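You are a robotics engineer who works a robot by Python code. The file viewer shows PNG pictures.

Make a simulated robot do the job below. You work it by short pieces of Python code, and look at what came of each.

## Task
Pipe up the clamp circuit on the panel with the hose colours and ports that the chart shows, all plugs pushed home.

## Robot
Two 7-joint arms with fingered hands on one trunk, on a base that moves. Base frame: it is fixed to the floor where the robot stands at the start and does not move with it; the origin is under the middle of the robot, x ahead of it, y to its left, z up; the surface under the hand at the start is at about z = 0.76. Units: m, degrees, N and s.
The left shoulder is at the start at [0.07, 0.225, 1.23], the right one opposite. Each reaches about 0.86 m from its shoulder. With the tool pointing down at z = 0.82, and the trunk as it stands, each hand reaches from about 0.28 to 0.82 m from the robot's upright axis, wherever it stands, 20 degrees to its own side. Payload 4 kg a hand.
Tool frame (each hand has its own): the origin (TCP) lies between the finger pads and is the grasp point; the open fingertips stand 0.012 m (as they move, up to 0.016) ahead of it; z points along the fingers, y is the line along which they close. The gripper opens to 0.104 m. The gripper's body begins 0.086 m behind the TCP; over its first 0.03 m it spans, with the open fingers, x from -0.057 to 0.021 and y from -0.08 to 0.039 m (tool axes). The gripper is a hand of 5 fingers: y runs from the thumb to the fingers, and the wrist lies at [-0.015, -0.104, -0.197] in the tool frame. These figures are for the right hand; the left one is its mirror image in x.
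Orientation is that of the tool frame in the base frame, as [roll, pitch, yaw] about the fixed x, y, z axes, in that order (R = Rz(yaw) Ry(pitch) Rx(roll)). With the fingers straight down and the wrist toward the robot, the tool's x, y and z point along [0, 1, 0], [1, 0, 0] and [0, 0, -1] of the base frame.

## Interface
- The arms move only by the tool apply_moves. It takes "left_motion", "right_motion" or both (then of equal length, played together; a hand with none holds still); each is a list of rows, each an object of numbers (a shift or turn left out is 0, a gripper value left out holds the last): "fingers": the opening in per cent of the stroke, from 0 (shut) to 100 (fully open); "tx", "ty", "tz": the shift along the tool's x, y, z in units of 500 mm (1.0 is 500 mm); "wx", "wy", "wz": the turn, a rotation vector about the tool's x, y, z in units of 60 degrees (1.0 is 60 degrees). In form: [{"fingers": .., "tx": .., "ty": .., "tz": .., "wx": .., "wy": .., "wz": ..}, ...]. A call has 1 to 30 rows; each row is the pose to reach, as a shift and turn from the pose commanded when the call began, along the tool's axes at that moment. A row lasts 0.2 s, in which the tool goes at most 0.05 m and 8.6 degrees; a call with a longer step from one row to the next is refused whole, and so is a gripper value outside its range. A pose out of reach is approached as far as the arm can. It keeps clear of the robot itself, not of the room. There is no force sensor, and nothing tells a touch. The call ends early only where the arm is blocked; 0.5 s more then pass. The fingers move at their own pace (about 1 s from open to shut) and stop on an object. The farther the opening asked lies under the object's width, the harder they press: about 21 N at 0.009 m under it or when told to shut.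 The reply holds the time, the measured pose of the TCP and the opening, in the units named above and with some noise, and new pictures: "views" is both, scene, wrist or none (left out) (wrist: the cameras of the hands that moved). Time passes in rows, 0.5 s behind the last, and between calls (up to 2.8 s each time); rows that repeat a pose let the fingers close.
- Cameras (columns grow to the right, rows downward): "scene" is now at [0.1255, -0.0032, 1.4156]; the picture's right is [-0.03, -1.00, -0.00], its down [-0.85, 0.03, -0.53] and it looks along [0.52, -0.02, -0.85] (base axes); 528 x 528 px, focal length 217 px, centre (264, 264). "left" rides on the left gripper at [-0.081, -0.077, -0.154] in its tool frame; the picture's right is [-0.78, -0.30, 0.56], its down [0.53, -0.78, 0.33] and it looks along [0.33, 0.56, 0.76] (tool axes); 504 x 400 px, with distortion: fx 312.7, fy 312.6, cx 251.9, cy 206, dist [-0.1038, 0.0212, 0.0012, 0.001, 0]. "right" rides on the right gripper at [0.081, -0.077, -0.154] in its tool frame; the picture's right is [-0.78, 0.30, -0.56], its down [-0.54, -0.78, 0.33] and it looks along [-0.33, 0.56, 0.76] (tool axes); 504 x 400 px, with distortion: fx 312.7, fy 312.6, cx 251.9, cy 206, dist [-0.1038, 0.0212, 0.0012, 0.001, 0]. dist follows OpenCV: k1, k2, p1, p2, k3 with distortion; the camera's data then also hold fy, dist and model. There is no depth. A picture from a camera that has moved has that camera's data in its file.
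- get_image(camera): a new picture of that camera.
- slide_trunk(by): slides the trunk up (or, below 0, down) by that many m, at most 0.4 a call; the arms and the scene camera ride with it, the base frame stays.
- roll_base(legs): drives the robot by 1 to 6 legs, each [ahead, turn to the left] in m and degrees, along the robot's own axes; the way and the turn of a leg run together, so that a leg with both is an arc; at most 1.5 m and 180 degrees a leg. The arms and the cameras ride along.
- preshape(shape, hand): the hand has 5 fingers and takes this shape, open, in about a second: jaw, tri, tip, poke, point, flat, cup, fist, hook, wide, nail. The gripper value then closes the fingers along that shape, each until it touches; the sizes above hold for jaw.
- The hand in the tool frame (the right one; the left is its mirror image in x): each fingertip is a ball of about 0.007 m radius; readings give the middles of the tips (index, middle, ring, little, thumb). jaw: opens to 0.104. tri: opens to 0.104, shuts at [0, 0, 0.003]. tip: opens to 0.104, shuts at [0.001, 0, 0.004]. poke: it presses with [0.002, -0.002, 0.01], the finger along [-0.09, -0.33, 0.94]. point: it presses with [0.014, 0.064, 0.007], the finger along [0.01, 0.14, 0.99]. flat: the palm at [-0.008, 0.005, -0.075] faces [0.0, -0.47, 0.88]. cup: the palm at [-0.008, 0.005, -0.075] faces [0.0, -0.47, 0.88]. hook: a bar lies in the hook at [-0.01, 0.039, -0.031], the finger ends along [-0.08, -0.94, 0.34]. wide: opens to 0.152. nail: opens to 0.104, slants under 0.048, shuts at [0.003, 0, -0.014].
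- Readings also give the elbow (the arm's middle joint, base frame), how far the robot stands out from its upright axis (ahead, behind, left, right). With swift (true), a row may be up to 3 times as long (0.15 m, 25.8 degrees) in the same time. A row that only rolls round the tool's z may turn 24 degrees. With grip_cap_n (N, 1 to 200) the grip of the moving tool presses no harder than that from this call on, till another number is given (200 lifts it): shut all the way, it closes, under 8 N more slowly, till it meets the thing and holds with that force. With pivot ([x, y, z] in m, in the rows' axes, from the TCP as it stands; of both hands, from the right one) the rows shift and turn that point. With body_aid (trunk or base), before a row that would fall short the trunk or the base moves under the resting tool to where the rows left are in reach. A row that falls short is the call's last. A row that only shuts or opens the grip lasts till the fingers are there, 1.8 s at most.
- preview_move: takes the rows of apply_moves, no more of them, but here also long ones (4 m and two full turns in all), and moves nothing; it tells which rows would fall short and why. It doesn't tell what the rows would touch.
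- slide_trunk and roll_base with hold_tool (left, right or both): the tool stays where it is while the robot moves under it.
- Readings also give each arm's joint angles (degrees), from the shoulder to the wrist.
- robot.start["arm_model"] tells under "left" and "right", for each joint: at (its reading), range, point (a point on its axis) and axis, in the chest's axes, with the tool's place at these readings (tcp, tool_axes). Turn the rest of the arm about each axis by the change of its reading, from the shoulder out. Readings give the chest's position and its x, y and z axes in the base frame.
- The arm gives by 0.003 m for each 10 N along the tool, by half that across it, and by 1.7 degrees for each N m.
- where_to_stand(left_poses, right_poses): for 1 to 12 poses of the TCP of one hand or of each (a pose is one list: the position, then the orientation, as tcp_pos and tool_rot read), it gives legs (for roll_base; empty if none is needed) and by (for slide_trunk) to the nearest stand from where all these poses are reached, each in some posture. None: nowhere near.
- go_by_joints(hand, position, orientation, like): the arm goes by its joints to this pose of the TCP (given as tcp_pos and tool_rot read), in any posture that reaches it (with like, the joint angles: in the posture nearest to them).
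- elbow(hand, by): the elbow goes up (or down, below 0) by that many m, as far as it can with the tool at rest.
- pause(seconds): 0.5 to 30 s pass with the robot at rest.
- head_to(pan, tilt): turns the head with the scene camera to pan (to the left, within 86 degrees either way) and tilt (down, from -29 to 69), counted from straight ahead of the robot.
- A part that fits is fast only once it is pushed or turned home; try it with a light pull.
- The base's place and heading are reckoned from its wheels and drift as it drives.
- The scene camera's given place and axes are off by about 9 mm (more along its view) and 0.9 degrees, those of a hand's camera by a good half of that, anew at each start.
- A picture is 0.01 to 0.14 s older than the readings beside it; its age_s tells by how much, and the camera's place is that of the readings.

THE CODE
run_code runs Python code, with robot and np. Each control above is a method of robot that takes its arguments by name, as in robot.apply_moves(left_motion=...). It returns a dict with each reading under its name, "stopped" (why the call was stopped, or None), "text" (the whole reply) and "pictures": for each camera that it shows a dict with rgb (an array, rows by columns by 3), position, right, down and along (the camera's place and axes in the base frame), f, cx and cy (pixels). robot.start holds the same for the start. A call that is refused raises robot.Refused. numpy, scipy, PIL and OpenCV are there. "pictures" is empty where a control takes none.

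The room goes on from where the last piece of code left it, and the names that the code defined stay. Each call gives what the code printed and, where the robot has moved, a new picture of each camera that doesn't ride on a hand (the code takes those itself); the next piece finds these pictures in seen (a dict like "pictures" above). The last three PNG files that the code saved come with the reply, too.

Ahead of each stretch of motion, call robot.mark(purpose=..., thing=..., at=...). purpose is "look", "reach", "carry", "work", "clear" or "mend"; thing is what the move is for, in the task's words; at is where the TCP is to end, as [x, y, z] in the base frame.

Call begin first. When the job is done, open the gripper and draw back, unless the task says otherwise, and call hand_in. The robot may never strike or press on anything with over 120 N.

Request:
begin()

```text
The code runs in /workdir/runs/start0.
time: 0.0
left_tcp_pos: [0.61, -0.0208, 1.269]
left_tool_rot: [-180.0, 0.1, 90.0]
left_grip_width: 0.1034
left_shape: jaw
left_fingertips: [[-0.0062, 0.0581, 0.0023], [0.0115, 0.0588, 0.0041], [0.0282, 0.0596, 0.0001], [0.0429, 0.0566, -0.0196], [-0.0002, -0.0593, 0.0019]]
left_joint angles: [94.1, -0.5, -48.0, 70.3, 41.5, -110.4, 48.5]
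left_elbow: [0.3978, 0.2055, 1.2679]
right_tcp_pos: [0.3979, -0.4606, 1.2392]
right_tool_rot: [180.0, 0.0, 90.0]
right_grip_width: 0.1038
right_shape: jaw
right_fingertips: [[0.0059, 0.0583, 0.0024], [-0.0107, 0.0588, 0.0042], [-0.0278, 0.0593, -0.0001], [-0.0433, 0.0571, -0.0188], [0.0003, -0.0585, 0.003]]
right_joint angles: [39.9, 113.6, -15.9, 111.6, 108.5, -70.4, 14.4]
right_elbow: [0.0036, -0.5305, 1.3381]
trunk travel left (down, up): [-0.725, 0.215]
robot x, y, heading: [-0.0, -0.0004, 0.2]
stands out: [0.686, 0.27, 0.308, 0.601]
chest position: [0.0001, -0.0007, 1.2301]
chest axes: [[1.0, 0.0, -0.0002], [0.0, 1.0, 0.0002], [0.0002, -0.0002, 1.0]]
head pan, tilt: [-1.9, 58.3]
at 0 s; pictures: scene
```

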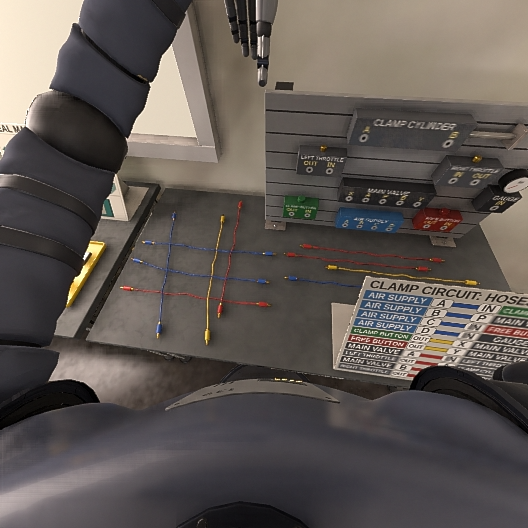

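```python
from PIL import Image
import cv2, json
print(robot.start.keys())
print(robot.start['text'] if 'text' in robot.start else '')
print(json.dumps(robot.start['arm_model'],default=str)[:4000])
def save(p,name,s=2):
    im=Image.fromarray(p['rgb']); im=im.resize((im.width*s,im.height*s),Image.LANCZOS); im.save(name)
P={}
for c in ['scene','left','right']:
    r=robot.get_image(camera=c)
    P[c]=r['pictures'][c]
    print({k:v for k,v in P[c].items() if k!='rgb'})
    save(P[c],c+'.png')
```

```text
dict_keys(['stopped', 'text', 'time', 'left_tcp_pos', 'left_tool_rot', 'left_grip_width', 'left_shape', 'left_fingertips', 'left_joint angles', 'left_elbow', 'right_tcp_pos', 'right_tool_rot', 'right_grip_width', 'right_shape', 'right_fingertips', 'right_joint angles', 'right_elbow', 'trunk travel left (down, up)', 'robot x, y, heading', 'stands out', 'chest position', 'chest axes', 'head pan, tilt', 'pictures', 'arm_model'])
time: 0.0
left_tcp_pos: [0.61, -0.0208, 1.269]
left_tool_rot: [-180.0, 0.1, 90.0]
left_grip_width: 0.1034
left_shape: jaw
left_fingertips: [[-0.0062, 0.0581, 0.0023], [0.0115, 0.0588, 0.0041], [0.0282, 0.0596, 0.0001], [0.0429, 0.0566, -0.0196], [-0.0002, -0.0593, 0.0019]]
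left_joint angles: [94.1, -0.5, -48.0, 70.3, 41.5, -110.4, 48.5]
left_elbow: [0.3978, 0.2055, 1.2679]
right_tcp_pos: [0.3979, -0.4606, 1.2392]
right_tool_rot: [180.0, 0.0, 90.0]
right_grip_width: 0.1038
right_shape: jaw
right_fingertips: [[0.0059, 0.0583, 0.0024], [-0.0107, 0.0588, 0.0042], [-0.0278, 0.0593, -0.0001], [-0.0433, 0.0571, -0.0188], [0.0003, -0.0585, 0.003]]
right_joint angles: [39.9, 113.6, -15.9, 111.6, 108.5, -70.4, 14.4]
right_elbow: [0.0036, -0.5305, 1.3381]
trunk travel left (down, up): [-0.725, 0.215]
robot x, y, heading: [-0.0, -0.0004, 0.2]
stands out: [0.686, 0.27, 0.308, 0.601]
chest position: [0.0001, -0.0007, 1.2301]
chest axes: [[1.0, 0.0, -0.0002], [0.0, 1.0, 0.0002], [0.0002, -0.0002, 1.0]]
head pan, tilt: [-1.9, 58.3]
{"left": {"at": [94.07, -0.48, -48.0, 70.3, 41.48, -110.41, 48.54], "range": [[-66.0, 170.0], [-23.0, 147.0], [-147.0, 147.0], [2.0, 144.0], [-164.0, 164.0], [-115.0, 115.0], [-172.0, 172.0]], "point": [[0.0698, 0.1553, 0.0], [0.0698, 0.2253, 0.0], [0.1685, 0.2244, 0.0071], [0.3979, 0.2077, 0.0369], [0.4453, 0.1428, 0.0984], [0.5055, -0.0052, 0.2359], [0.5386, -0.0052, 0.1919]], "axis": [[0.0, -1.0, 0.0002], [-0.0712, 0.0002, 0.9975], [-0.9974, 0.0083, -0.0712], [0.0474, -0.6693, -0.7415], [-0.2856, 0.7023, -0.6521], [-0.5985, -0.6621, -0.451], [-0.6019, 0.0001, 0.7986]], "slides": [false, false, false, false, false, false, false], "tcp": [0.61, -0.0202, 0.0386], "tool_axes": [[0.0, 1.0, -0.0002], [1.0, 0.0, 0.0001], [0.0001, -0.0002, -1.0]]}, "right": {"at": [39.86, 113.61, -15.87, 111.57, 108.47, -70.41, 14.4], "range": [[-66.0, 170.0], [-23.0, 147.0], [-147.0, 147.0], [2.0, 144.0], [-164.0, 164.0], [-115.0, 115.0], [-172.0, 172.0]], "point": [[0.0698, -0.1547, 0.0001], [0.0698, -0.2247, 0.0001], [0.0444, -0.3155, 0.0306], [0.0031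, -0.5293, 0.1101], [0.0972, -0.5238, 0.1469], [0.2933, -0.4743, 0.2062], [0.3264, -0.4742, 0.1623]], "axis": [[0.0, -1.0, 0.0002], [-0.7675, -0.0001, -0.641], [-0.2567, -0.9162, 0.3076], [-0.3551, 0.3854, 0.8517], [0.9303, 0.2351, 0.2815], [0.1995, -0.9685, 0.1494], [0.6019, 0.0008, -0.7986]], "slides": [false, false, false, false, false, false, false], "tcp": [0.3977, -0.4591, 0.009], "tool_axes": [[-0.0008, 1.0, 0.0004], [1.0, 0.0008, 0.0], [0.0, 0.0004, -1.0]]}}
{'position': array([ 0.1255, -0.0032,  1.4156]), 'right': array([-3.370e-02, -9.994e-01, -2.000e-04]), 'down': array([-0.8505,  0.0288, -0.5251]), 'along': array([ 0.5249, -0.0175, -0.851 ]), 'f': 216.9, 'cx': 264.0, 'cy': 264.0, 'age_s': 0.097}
{'position': array([ 0.5357, -0.1026,  1.4232]), 'right': array([-0.2948, -0.7761, -0.5575]), 'down': array([-0.7779,  0.5338, -0.3316]), 'along': array([ 0.5549,  0.336 , -0.7611]), 'f': 312.7, 'cx': 251.9, 'cy': 206.0, 'fy': 312.6, 'dist': array([-0.1038,  0.0212,  0.0012,  0.001 ,  0.    ]), 'model': 'radial', 'age_s': 0.097}
{'position': array([ 0.3214, -0.3803,  1.3932]), 'right': array([ 0.2981, -0.7759,  0.5559]), 'down': array([-0.7768, -0.5357, -0.3312]), 'along': array([ 0.5548, -0.333 , -0.7624]), 'f': 312.7, 'cx': 251.9, 'cy': 206.0, 'fy': 312.6, 'dist': array([-0.1038,  0.0212,  0.0012,  0.001 ,  0.    ]), 'model': 'radial', 'age_s': 0.101}
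at 0 s; pictures: scene.png, left.png, right.png
```

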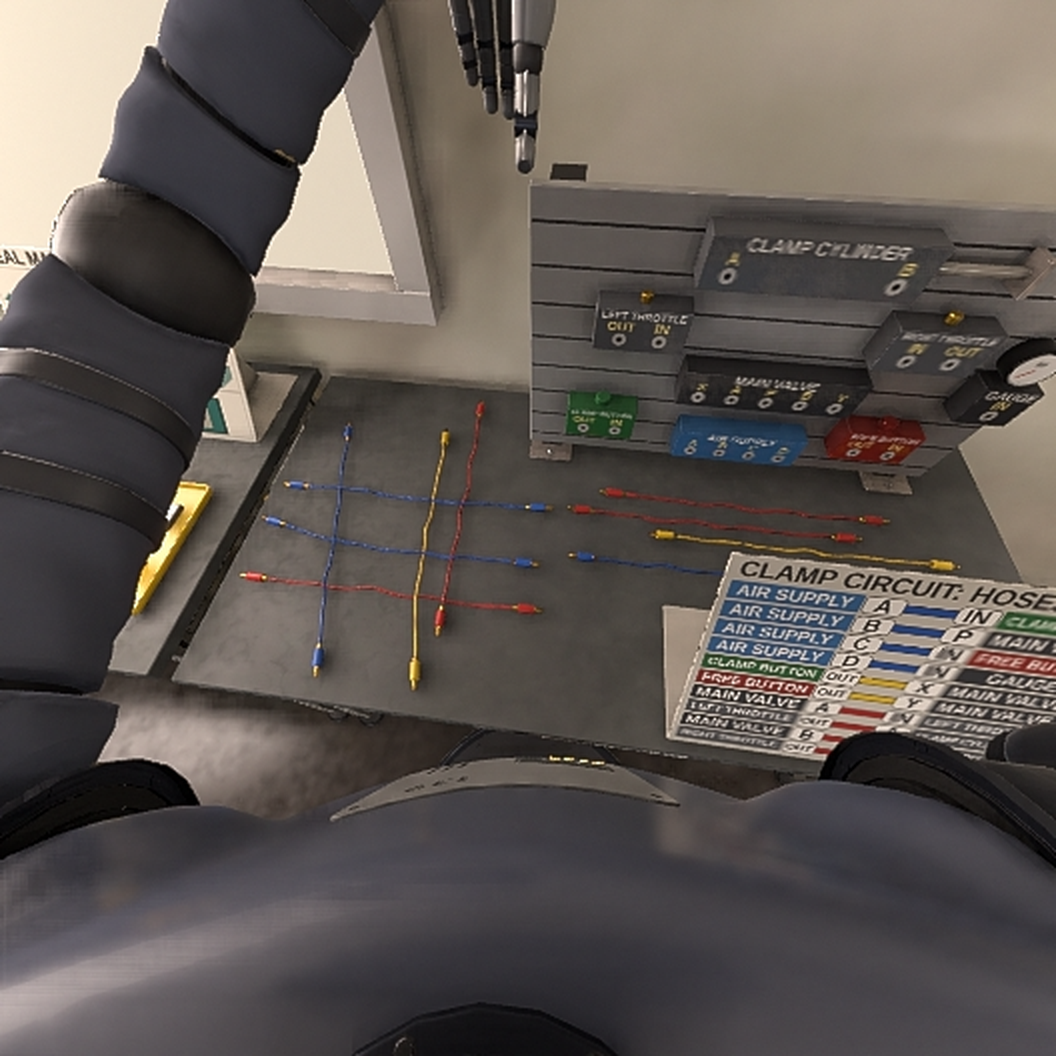

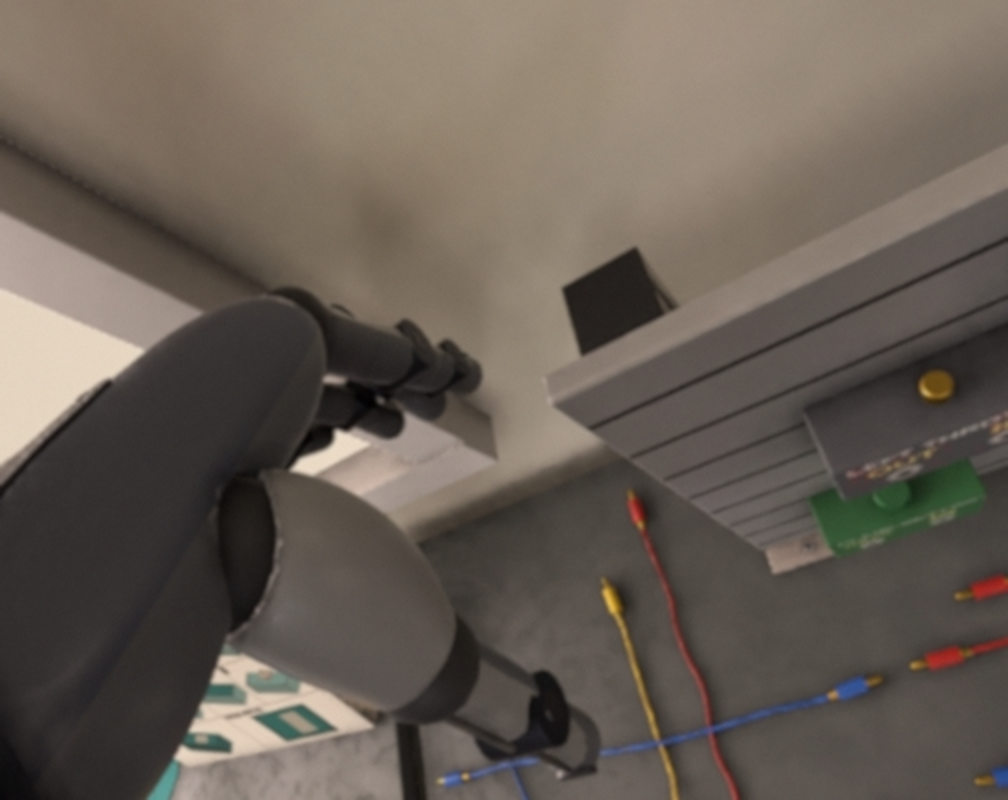

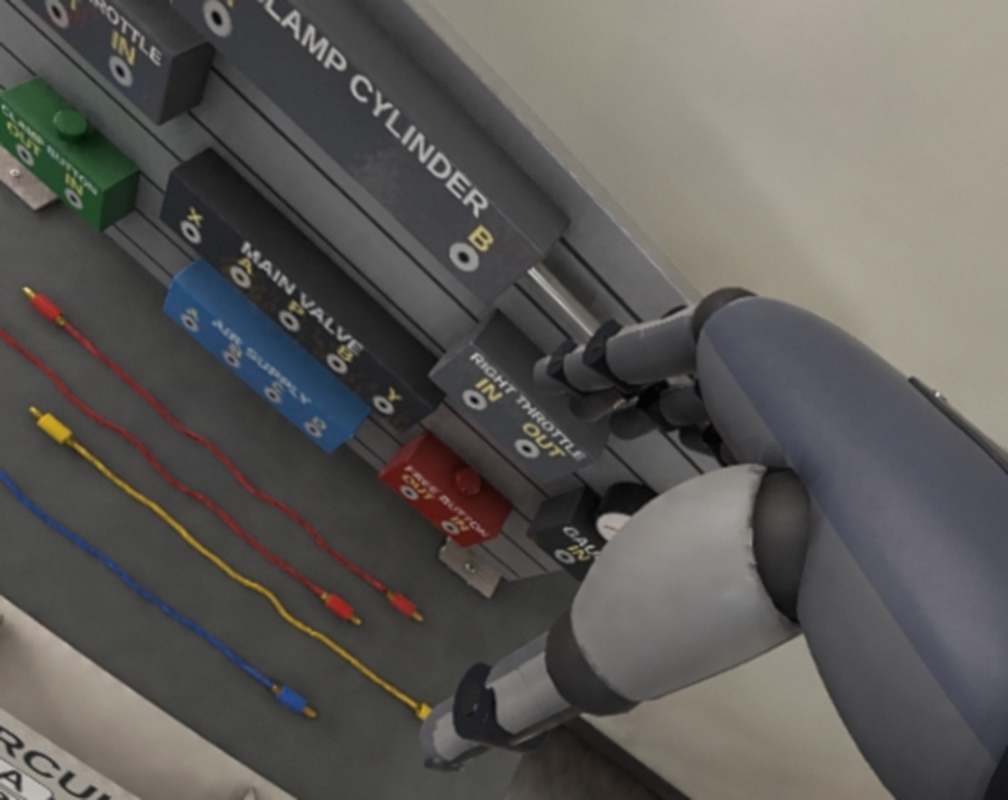

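```python
robot.mark(purpose="look",thing="chart",at=[0.3979,-0.4606,1.2392])
r=robot.head_to(pan=-42,tilt=56)
print(r['text'])
S1=r['pictures']['scene']; S0=P['scene']
print({k:v for k,v in S1.items() if k!='rgb'})
save(S1,'scene.png',3)
```

```text
time: 1.5
left_tcp_pos: [0.61, -0.0209, 1.269]
left_tool_rot: [-180.0, 0.1, 90.0]
left_grip_width: 0.1034
left_shape: jaw
left_fingertips: [[-0.0062, 0.0581, 0.0023], [0.0115, 0.0588, 0.0041], [0.0282, 0.0596, 0.0001], [0.0429, 0.0566, -0.0196], [-0.0002, -0.0593, 0.0019]]
left_joint angles: [94.1, -0.5, -48.0, 70.3, 41.5, -110.4, 48.5]
left_elbow: [0.3978, 0.2055, 1.2679]
right_tcp_pos: [0.3979, -0.4606, 1.2392]
right_tool_rot: [180.0, 0.0, 90.0]
right_grip_width: 0.1038
right_shape: jaw
right_fingertips: [[0.0059, 0.0583, 0.0024], [-0.0107, 0.0588, 0.0042], [-0.0278, 0.0593, -0.0001], [-0.0433, 0.0571, -0.0188], [0.0003, -0.0585, 0.003]]
right_joint angles: [39.9, 113.6, -15.9, 111.6, 108.5, -70.4, 14.4]
right_elbow: [0.0036, -0.5305, 1.3381]
trunk travel left (down, up): [-0.725, 0.215]
robot x, y, heading: [-0.0, -0.0004, 0.2]
stands out: [0.686, 0.27, 0.308, 0.601]
chest position: [0.0001, -0.0008, 1.2301]
chest axes: [[1.0, 0.0, -0.0001], [0.0, 1.0, 0.0002], [0.0001, -0.0002, 1.0]]
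head pan, tilt: [-41.9, 56.0]
{'position': array([ 0.1085, -0.0529,  1.4187]), 'right': array([-6.682e-01, -7.440e-01, -1.000e-04]), 'down': array([-0.6165,  0.5538, -0.5596]), 'along': array([ 0.4164, -0.3739, -0.8288]), 'f': 216.9, 'cx': 264.0, 'cy': 264.0, 'age_s': 0.096}
at 1 s; pictures: scene, scene.png
```

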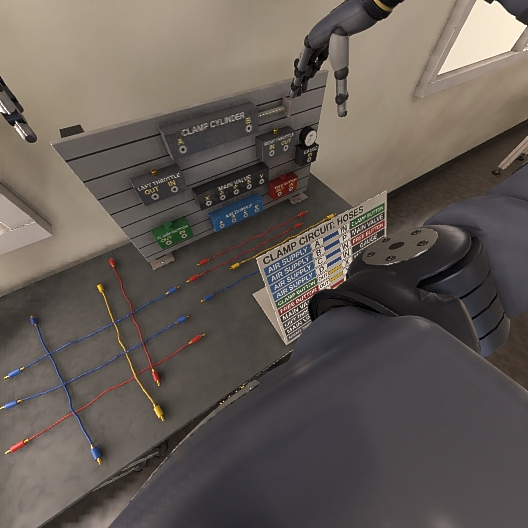

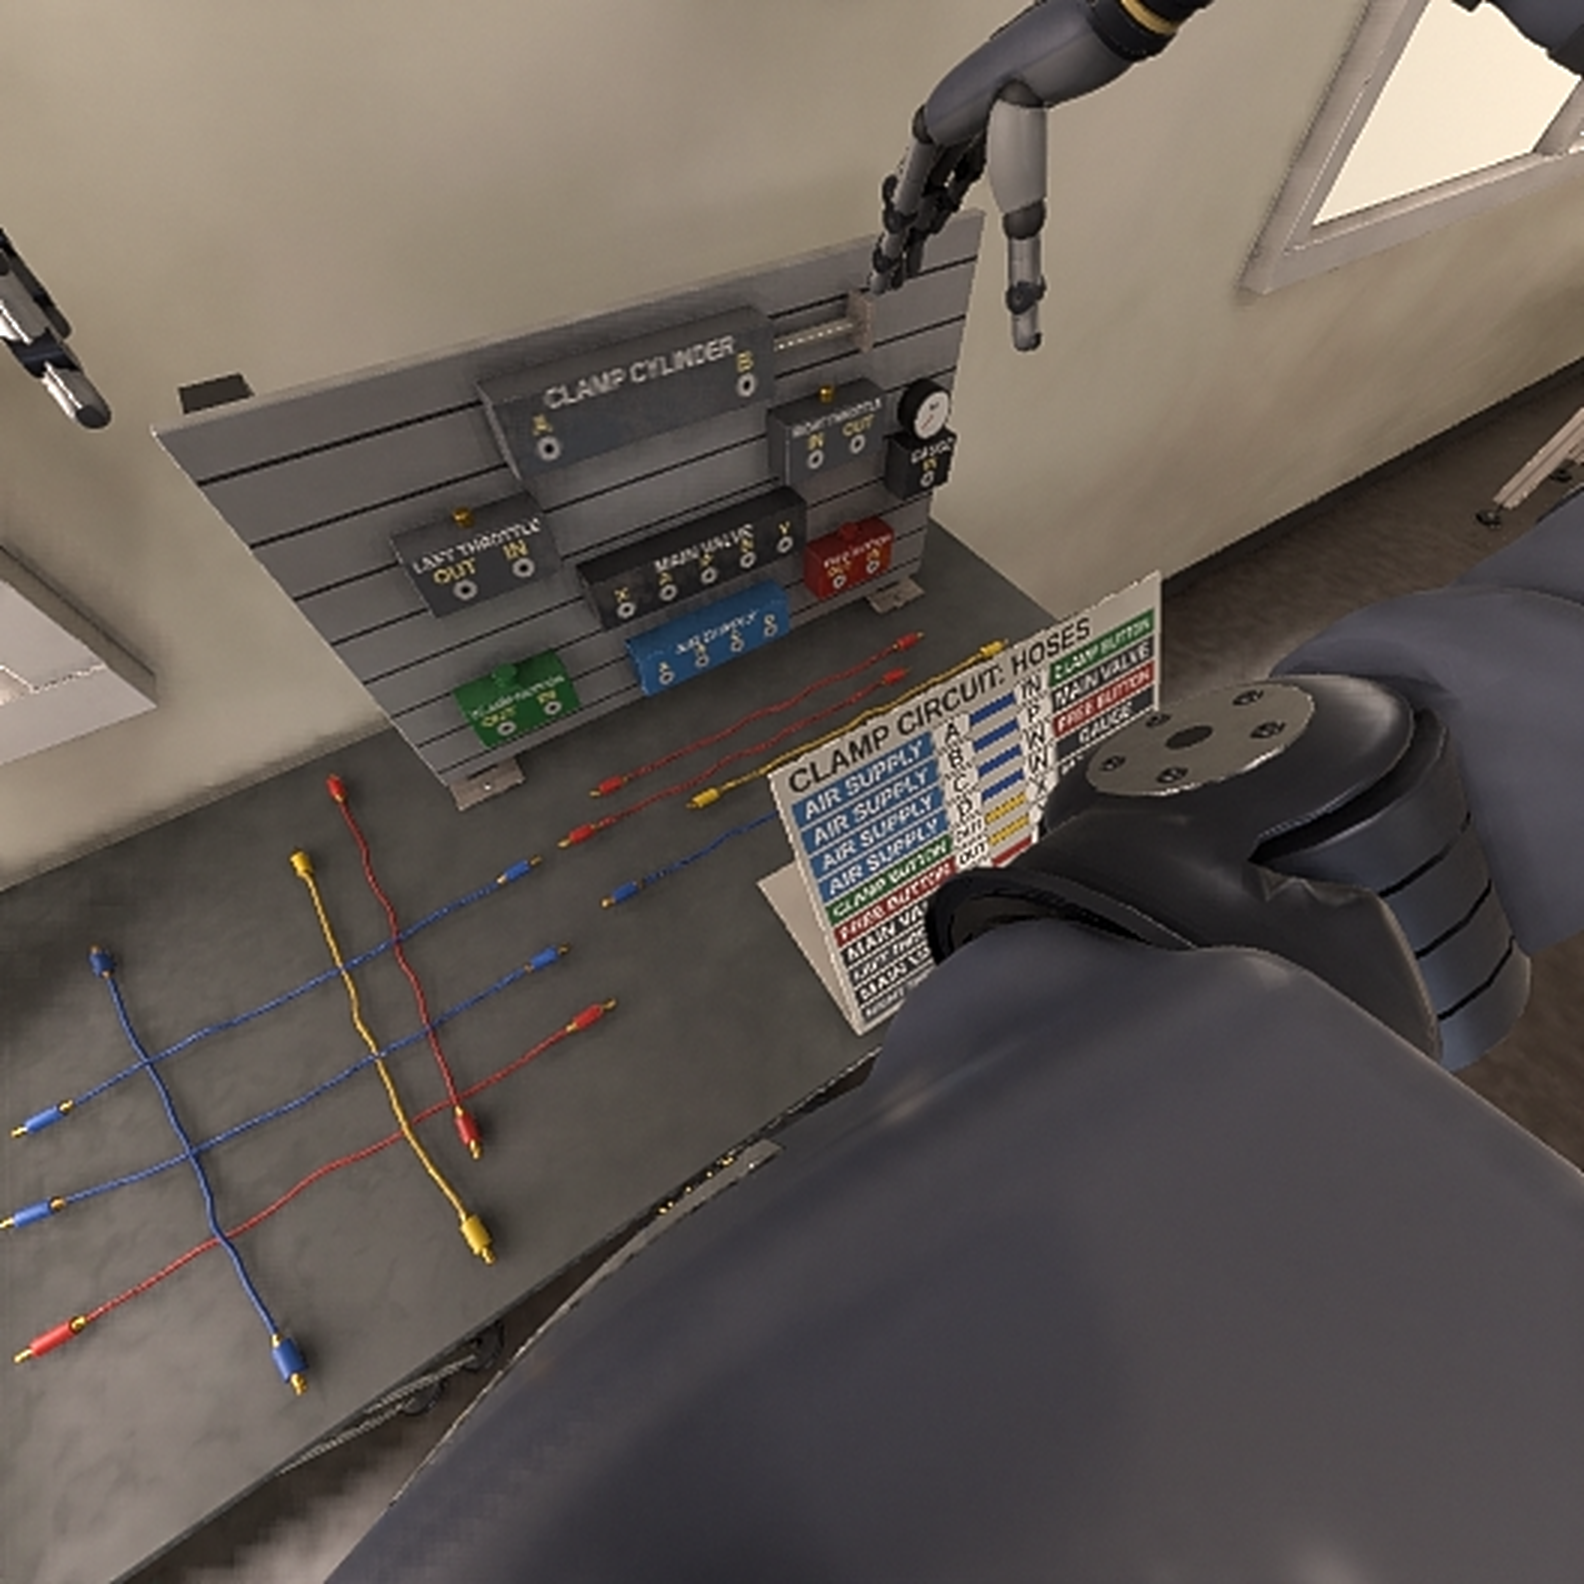

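```python
r=robot.head_to(pan=-13,tilt=62)
S2=r['pictures']['scene']
print({k:v for k,v in S2.items() if k!='rgb'})
def crop(p,box,name,s=5):
    im=Image.fromarray(p['rgb'] if isinstance(p,dict) else p).crop(box); im=im.resize((im.width*s,im.height*s),Image.LANCZOS); im.save(name)
crop(S2,(300,220,528,400),'c.png',6)
```

```text
{'position': array([ 0.1187, -0.0164,  1.4108]), 'right': array([-2.247e-01, -9.744e-01, -2.000e-04]), 'down': array([-0.861 ,  0.1986, -0.4682]), 'along': array([ 0.4563, -0.1051, -0.8836]), 'f': 216.9, 'cx': 264.0, 'cy': 264.0, 'age_s': 0.099}
at 3 s; pictures: scene, c.png
```

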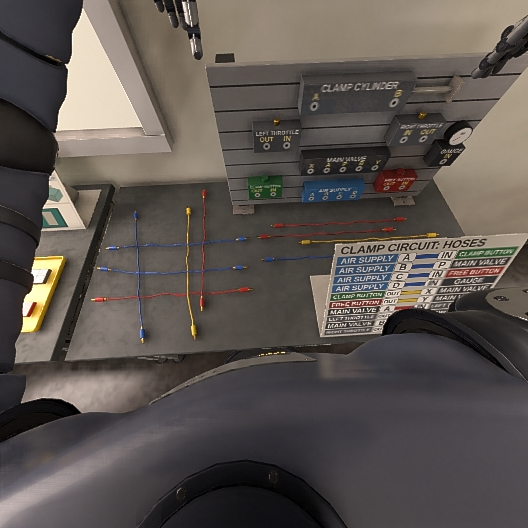

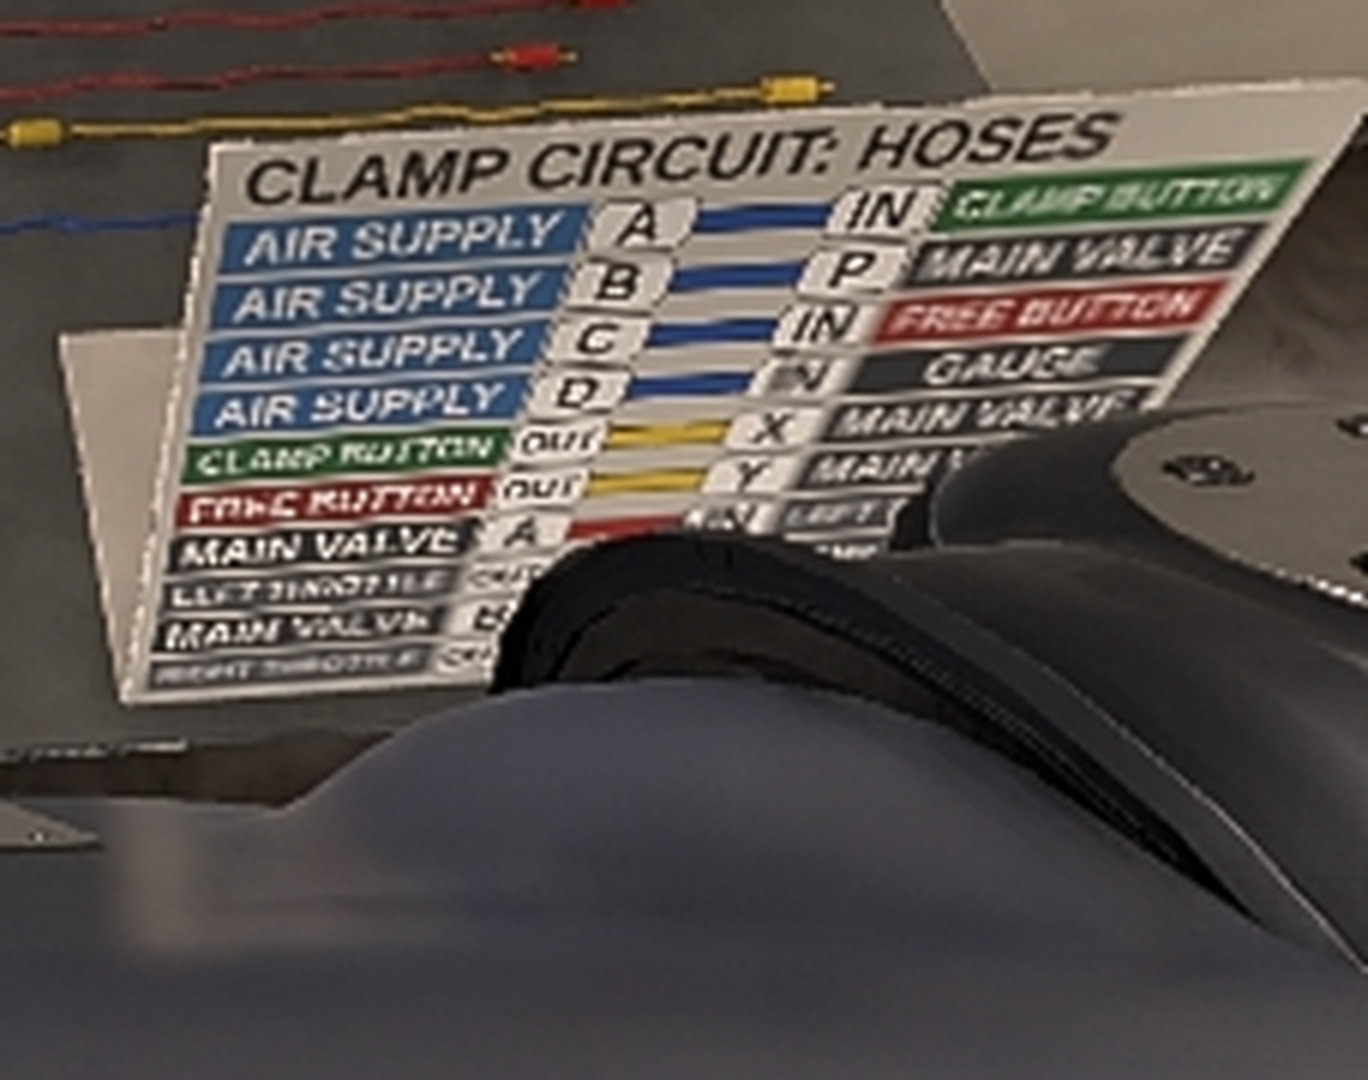

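```python
R0=P['right']; L0=P['left']
def grid(p,box,name,s=5,step=10,marks=None):
    from PIL import ImageDraw
    im=Image.fromarray(p['rgb'] if isinstance(p,dict) else p).crop(box); im=im.resize((im.width*s,im.height*s),Image.BICUBIC)
    d=ImageDraw.Draw(im)
    for x in range((box[0]//step+1)*step,box[2],step):
        X=(x+0.5-box[0])*s; d.line([(X,0),(X,6)],fill=(0,255,0)); 
        if x%(2*step)==0: d.text((X-8,8),str(x),fill=(0,255,0))
    for y in range((box[1]//step+1)*step,box[3],step):
        Y=(y+0.5-box[1])*s; d.line([(0,Y),(6,Y)],fill=(0,255,0)); 
        if y%(2*step)==0: d.text((8,Y-5),str(y),fill=(0,255,0))
    if marks is not None:
        for m in marks:
            X=(m[0]+0.5-box[0])*s;Y=(m[1]+0.5-box[1])*s
            col=m[2] if len(m)>2 else (0,255,255)
            d.line([(X-5,Y),(X+5,Y)],fill=col);d.line([(X,Y-5),(X,Y+5)],fill=col)
    im.save(name)
def avg(cam,n=6):
    ps=[robot.get_image(camera=cam)['pictures'][cam] for i in range(n)]
    p=dict(ps[-1]); p['rgb']=np.clip(np.mean([q['rgb'].astype(float) for q in ps],0)+0.5,0,255).astype(np.uint8); return p
S2=avg('scene'); R0=avg('right')
grid(S2,(200,50,490,220),'a.png',5)
grid(R0,(0,0,320,320),'b.png',4)
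grid(S2,(60,170,460,370),'c.png',4)
print(robot.get_image(camera='scene')['text'])
```

```text
taken
at 3 s; pictures: a.png, b.png, c.png
```

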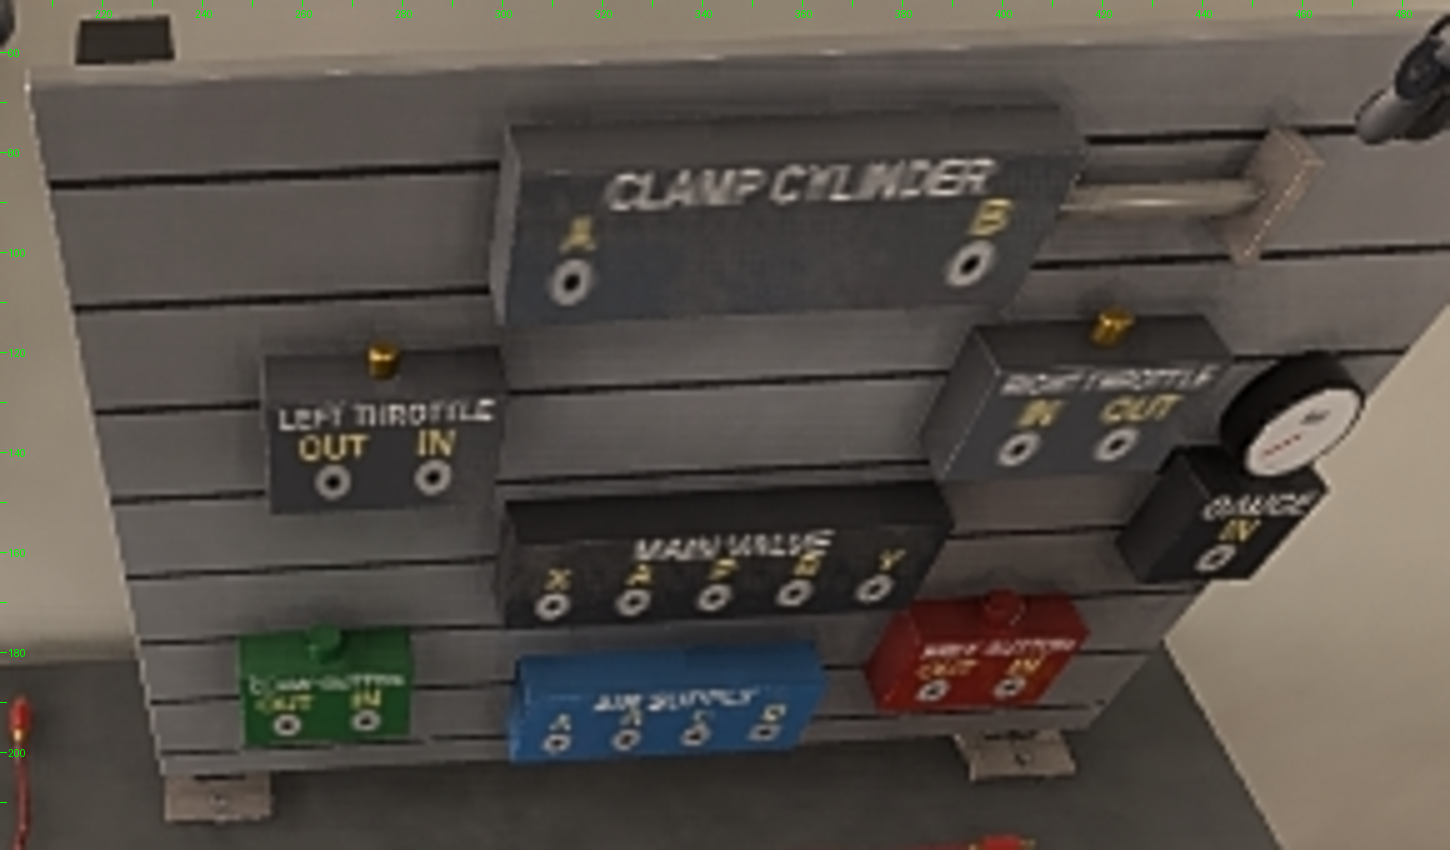

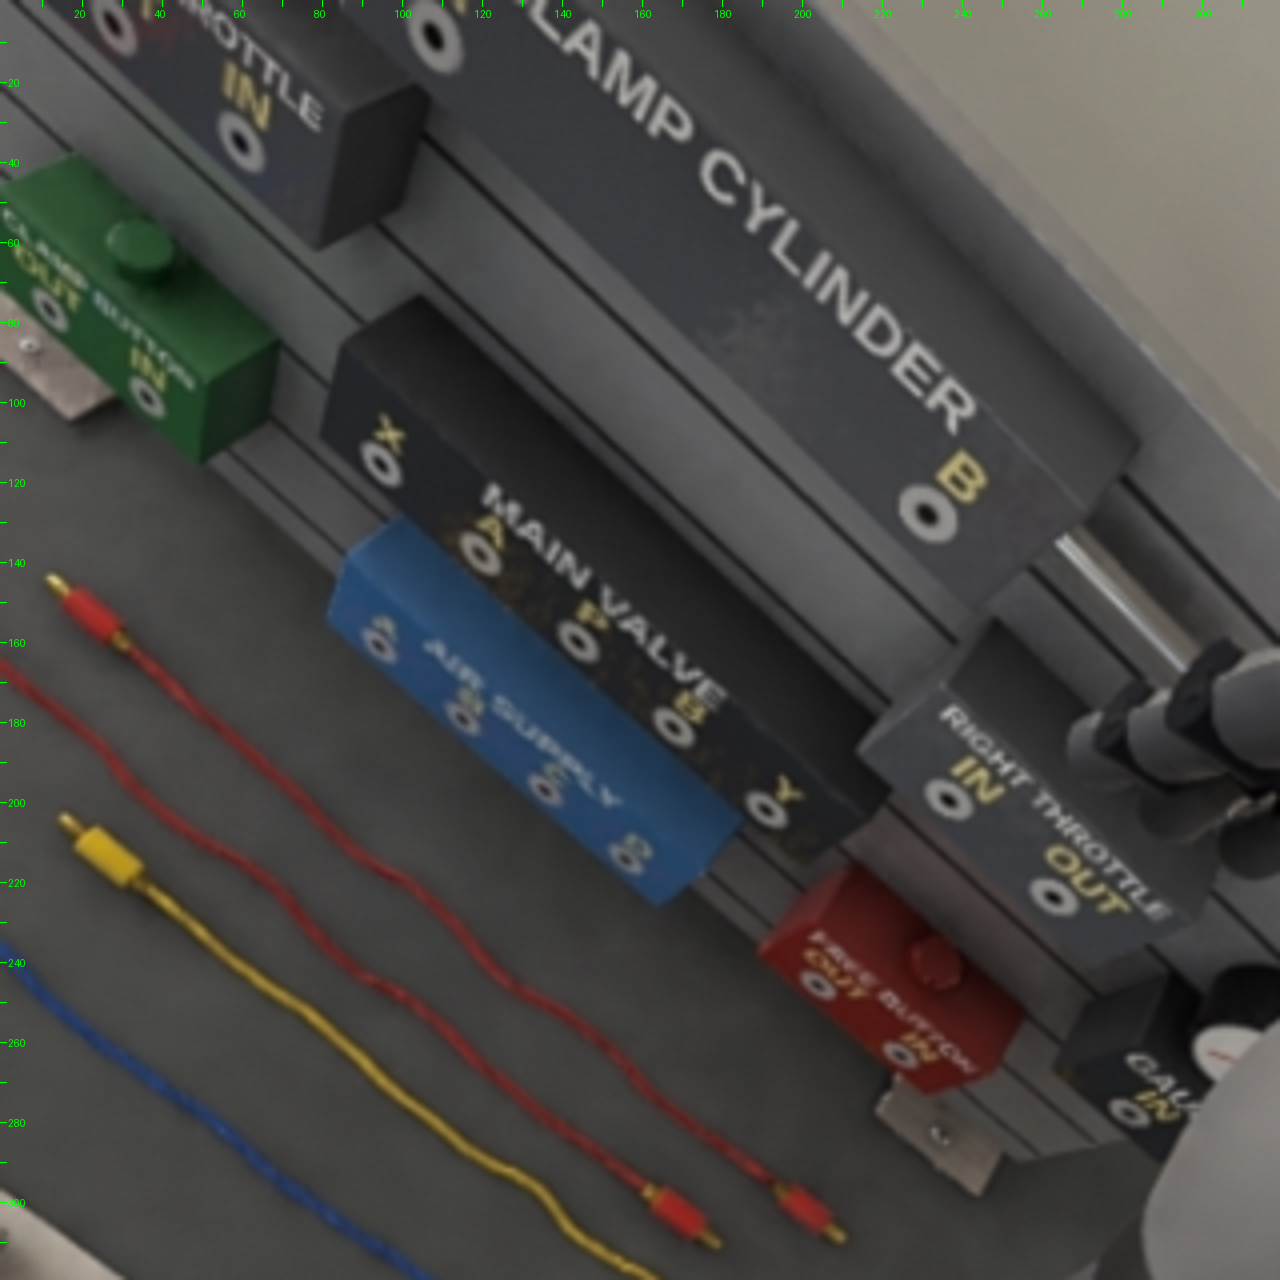

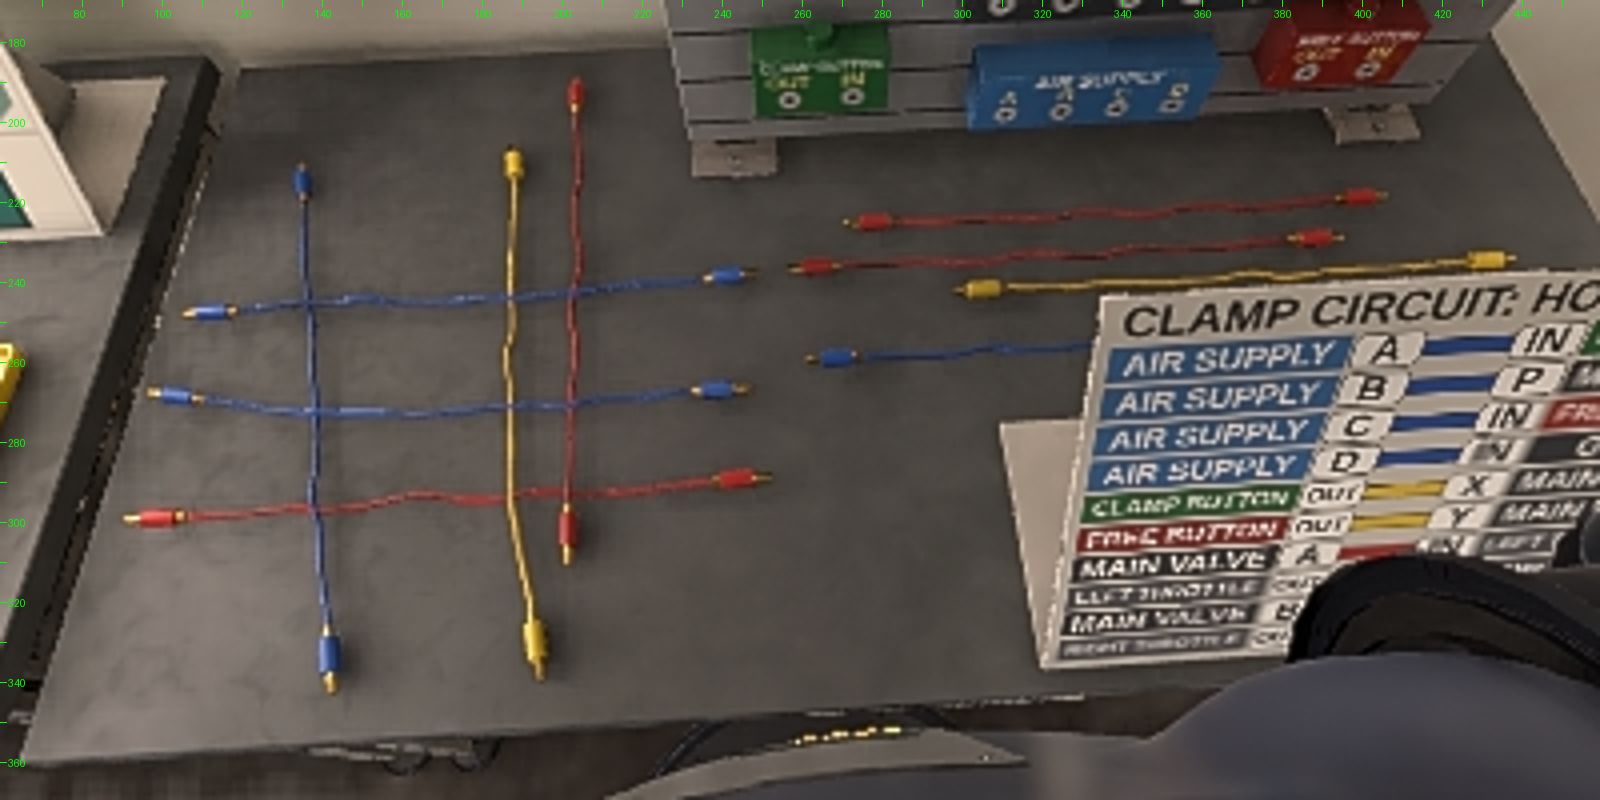

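```python
from scipy.spatial.transform import Rotation as Rot
from scipy.optimize import least_squares
from scipy import ndimage as ndi
def camR(p): 
    M=np.stack([p['right'],p['down'],p['along']],1); u,s,vt=np.linalg.svd(M); return u@vt
def K(p): return np.array([[p['f'],0,p['cx']],[0,p.get('fy',p['f']),p['cy']],[0,0,1.]])
def ray(p,uv):
    uv=np.array(uv,float).reshape(-1,1,2)
    n=cv2.undistortPointsIter(uv,K(p),np.array(p.get('dist',np.zeros(5)),float),None,None,(3,50,1e-9)).reshape(-1,2)
    d=np.c_[n,np.ones(len(n))]@camR(p).T
    return (d/np.linalg.norm(d,axis=1,keepdims=True)).squeeze()
def proj(p,X):
    X=np.array(X,float).reshape(-1,3); c=(X-p['position'])@camR(p)
    x=c[:,0]/c[:,2];y=c[:,1]/c[:,2]
    if 'dist' in p:
        k1,k2,p1,p2,k3=p['dist'];r2=x*x+y*y;g=1+k1*r2+k2*r2*r2+k3*r2**3
        x,y=x*g+2*p1*x*y+p2*(r2+2*x*x),y*g+p1*(r2+2*y*y)+2*p2*x*y
    return np.c_[p['f']*x+p['cx'],p.get('fy',p['f'])*y+p['cy']].squeeze()
def onz(p,uv,z):
    d=ray(p,uv); o=np.array(p['position']); return o+d*((z-o[2])/d[...,2])[...,None]
def tri(obs):
    A=np.zeros((3,3));b=np.zeros(3);rs=[]
    for p,uv in obs:
        d=ray(p,uv);M=np.eye(3)-np.outer(d,d);A+=M;b+=M@p['position'];rs.append((M,p['position']))
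    X=np.linalg.solve(A,b); return X,[np.linalg.norm(M@(X-o)) for M,o in rs]
np.set_printoptions(precision=4,suppress=True,linewidth=160)
pa={'CA':(571,281),'CB':(970,263),'LO':(333,482),'LI':(433,477),'RI':(1018,449),'RO':(1116,444),'G':(1215,558),'MX':(552,606),'MA':(632,602),'MP':(713,597),'MB':(794,593),'MY':(873,589),'KO':(287,725),'KI':(366,721),'SA':(557,742),'SB':(626,739),'SC':(695,735),'SD':(764,732),'FO':(932,691),'FI':(1010,687)}
pb={'CA':(434,35),'CB':(928,513),'LO':(114,24),'LI':(241,142),'RI':(948,800),'RO':(1053,897),'G':(1130,1113),'MX':(381,464),'MA':(480,553),'MP':(578,641),'MB':(673,727),'MY':(766,810),'KO':(50,311),'KI':(147,397),'SA':(379,644),'SB':(463,717),'SC':(545,789),'SD':(626,859),'FO':(817,986),'FI':(900,1055)}
uS2={k:np.array([200+v[0]/5-.5,50+v[1]/5-.5]) for k,v in pa.items()}
uR0={k:np.array([v[0]/4-.5,v[1]/4-.5]) for k,v in pb.items()}
port={}
for k in pa:
    X,e=tri([(S2,uS2[k]),(R0,uR0[k])]);port[k]=X;print(k,X,np.round(e,4))
A=np.array(list(port.values()));c=A.mean(0);u,s,vt=np.linalg.svd(A-c);print(c,s,vt)
for a,b in [((843,222),(50,577)),((1389,196),(845,1240)),((1345,238),(720,1245)),((955,291),(62,817))]:
    print(tri([(S2,(60+a[0]/4-.5,170+a[1]/4-.5)),(R0,(b[0]/4-.5,b[1]/4-.5))]))
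```

```text
CA [ 0.6188 -0.2488  1.1421] [0.0059 0.0059]
CB [ 0.5869 -0.4295  1.1437] [0.0079 0.0079]
LO [ 0.6344 -0.1434  1.0531] [0.0057 0.0057]
LI [ 0.6256 -0.1952  1.0532] [0.0062 0.0062]
RI [ 0.5682 -0.4983  1.0596] [0.0091 0.0091]
RO [ 0.5566 -0.5465  1.0631] [0.0092 0.0092]
G [ 0.5327 -0.6429  0.9993] [0.0094 0.0094]
MX [ 0.6104 -0.2728  0.971 ] [0.0078 0.0078]
MA [ 0.6022 -0.3199  0.9714] [0.0082 0.0082]
MP [ 0.5932 -0.3673  0.9731] [0.0087 0.0087]
MB [ 0.5835 -0.414   0.9751] [0.009 0.009]
MY [ 0.5746 -0.4604  0.9764] [0.0096 0.0096]
KO [ 0.6356 -0.1158  0.8886] [0.0073 0.0073]
KI [ 0.6268 -0.1668  0.8892] [0.0074 0.0074]
SA [ 0.6031 -0.2961  0.8638] [0.0087 0.0087]
SB [ 0.5951 -0.3428  0.8639] [0.0089 0.0089]
SC [ 0.5862 -0.3891  0.8655] [0.0095 0.0095]
SD [ 0.5774 -0.4356  0.8665] [0.0097 0.0097]
FO [ 0.5568 -0.5316  0.9011] [0.0102 0.0102]
FI [ 0.5463 -0.5794  0.9049] [0.0098 0.0098]
[ 0.5907 -0.3698  0.9712] [0.669  0.3968 0.0092] [[-0.1914 -0.9813  0.0218]
 [-0.0274 -0.0168 -0.9995]
 [-0.9811  0.1919  0.0236]]
(array([ 0.5827, -0.152 ,  0.7838]), [np.float64(0.009131665084465647), np.float64(0.009131665084465512)])
(array([ 0.4877, -0.6293,  0.8049]), [np.float64(0.009612801073362797), np.float64(0.009612801073362834)])
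(array([ 0.4585, -0.5724,  0.7993]), [np.float64(0.008477840677626676), np.float64(0.008477840677626886)])
(array([ 0.4891, -0.227 ,  0.7872]), [np.float64(0.007453694529422022), np.float64(0.007453694529421867)])
at 3 s; pictures: none, as the robot has not moved
```

```python
robot.mark(purpose="reach",thing="hose plug",at=[0.3979,-0.4606,1.2392])
r=robot.preshape(shape='tip',hand='right')
print(r['text'])
R1=avg('right',3); S3=avg('scene',3)
save(R1,'a.png',2)
crop(S3,(428,0,528,120),'b.png',8)
crop(R0,(0,130,230,380),'c.png',5)
```

```text
time: 3.7
left_tcp_pos: [0.6099, -0.0209, 1.269]
left_tool_rot: [-180.0, 0.1, 90.0]
left_grip_width: 0.1034
left_shape: jaw
left_fingertips: [[-0.0062, 0.0581, 0.0023], [0.0115, 0.0588, 0.0041], [0.0282, 0.0596, 0.0001], [0.0429, 0.0566, -0.0196], [-0.0002, -0.0593, 0.0019]]
left_joint angles: [94.1, -0.5, -48.0, 70.3, 41.5, -110.4, 48.5]
left_elbow: [0.3978, 0.2055, 1.2679]
right_tcp_pos: [0.3978, -0.4606, 1.2393]
right_tool_rot: [180.0, 0.0, 90.0]
right_grip_width: 0.103
right_shape: tip
right_fingertips: [[0.0004, 0.0584, 0.003], [-0.0091, -0.0036, -0.0446], [-0.0251, -0.0071, -0.0521], [-0.0378, -0.0097, -0.056], [0.0003, -0.0585, 0.003]]
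right_joint angles: [39.9, 113.6, -15.9, 111.6, 108.5, -70.4, 14.4]
right_elbow: [0.0036, -0.5305, 1.3381]
trunk travel left (down, up): [-0.725, 0.215]
robot x, y, heading: [-0.0, -0.0004, 0.2]
stands out: [0.686, 0.27, 0.308, 0.601]
chest position: [0.0, -0.0007, 1.2301]
chest axes: [[1.0, 0.0, -0.0001], [0.0, 1.0, 0.0002], [0.0001, -0.0002, 1.0]]
head pan, tilt: [-13.0, 62.1]
at 4 s; pictures: scene, a.png, b.png, c.png
```

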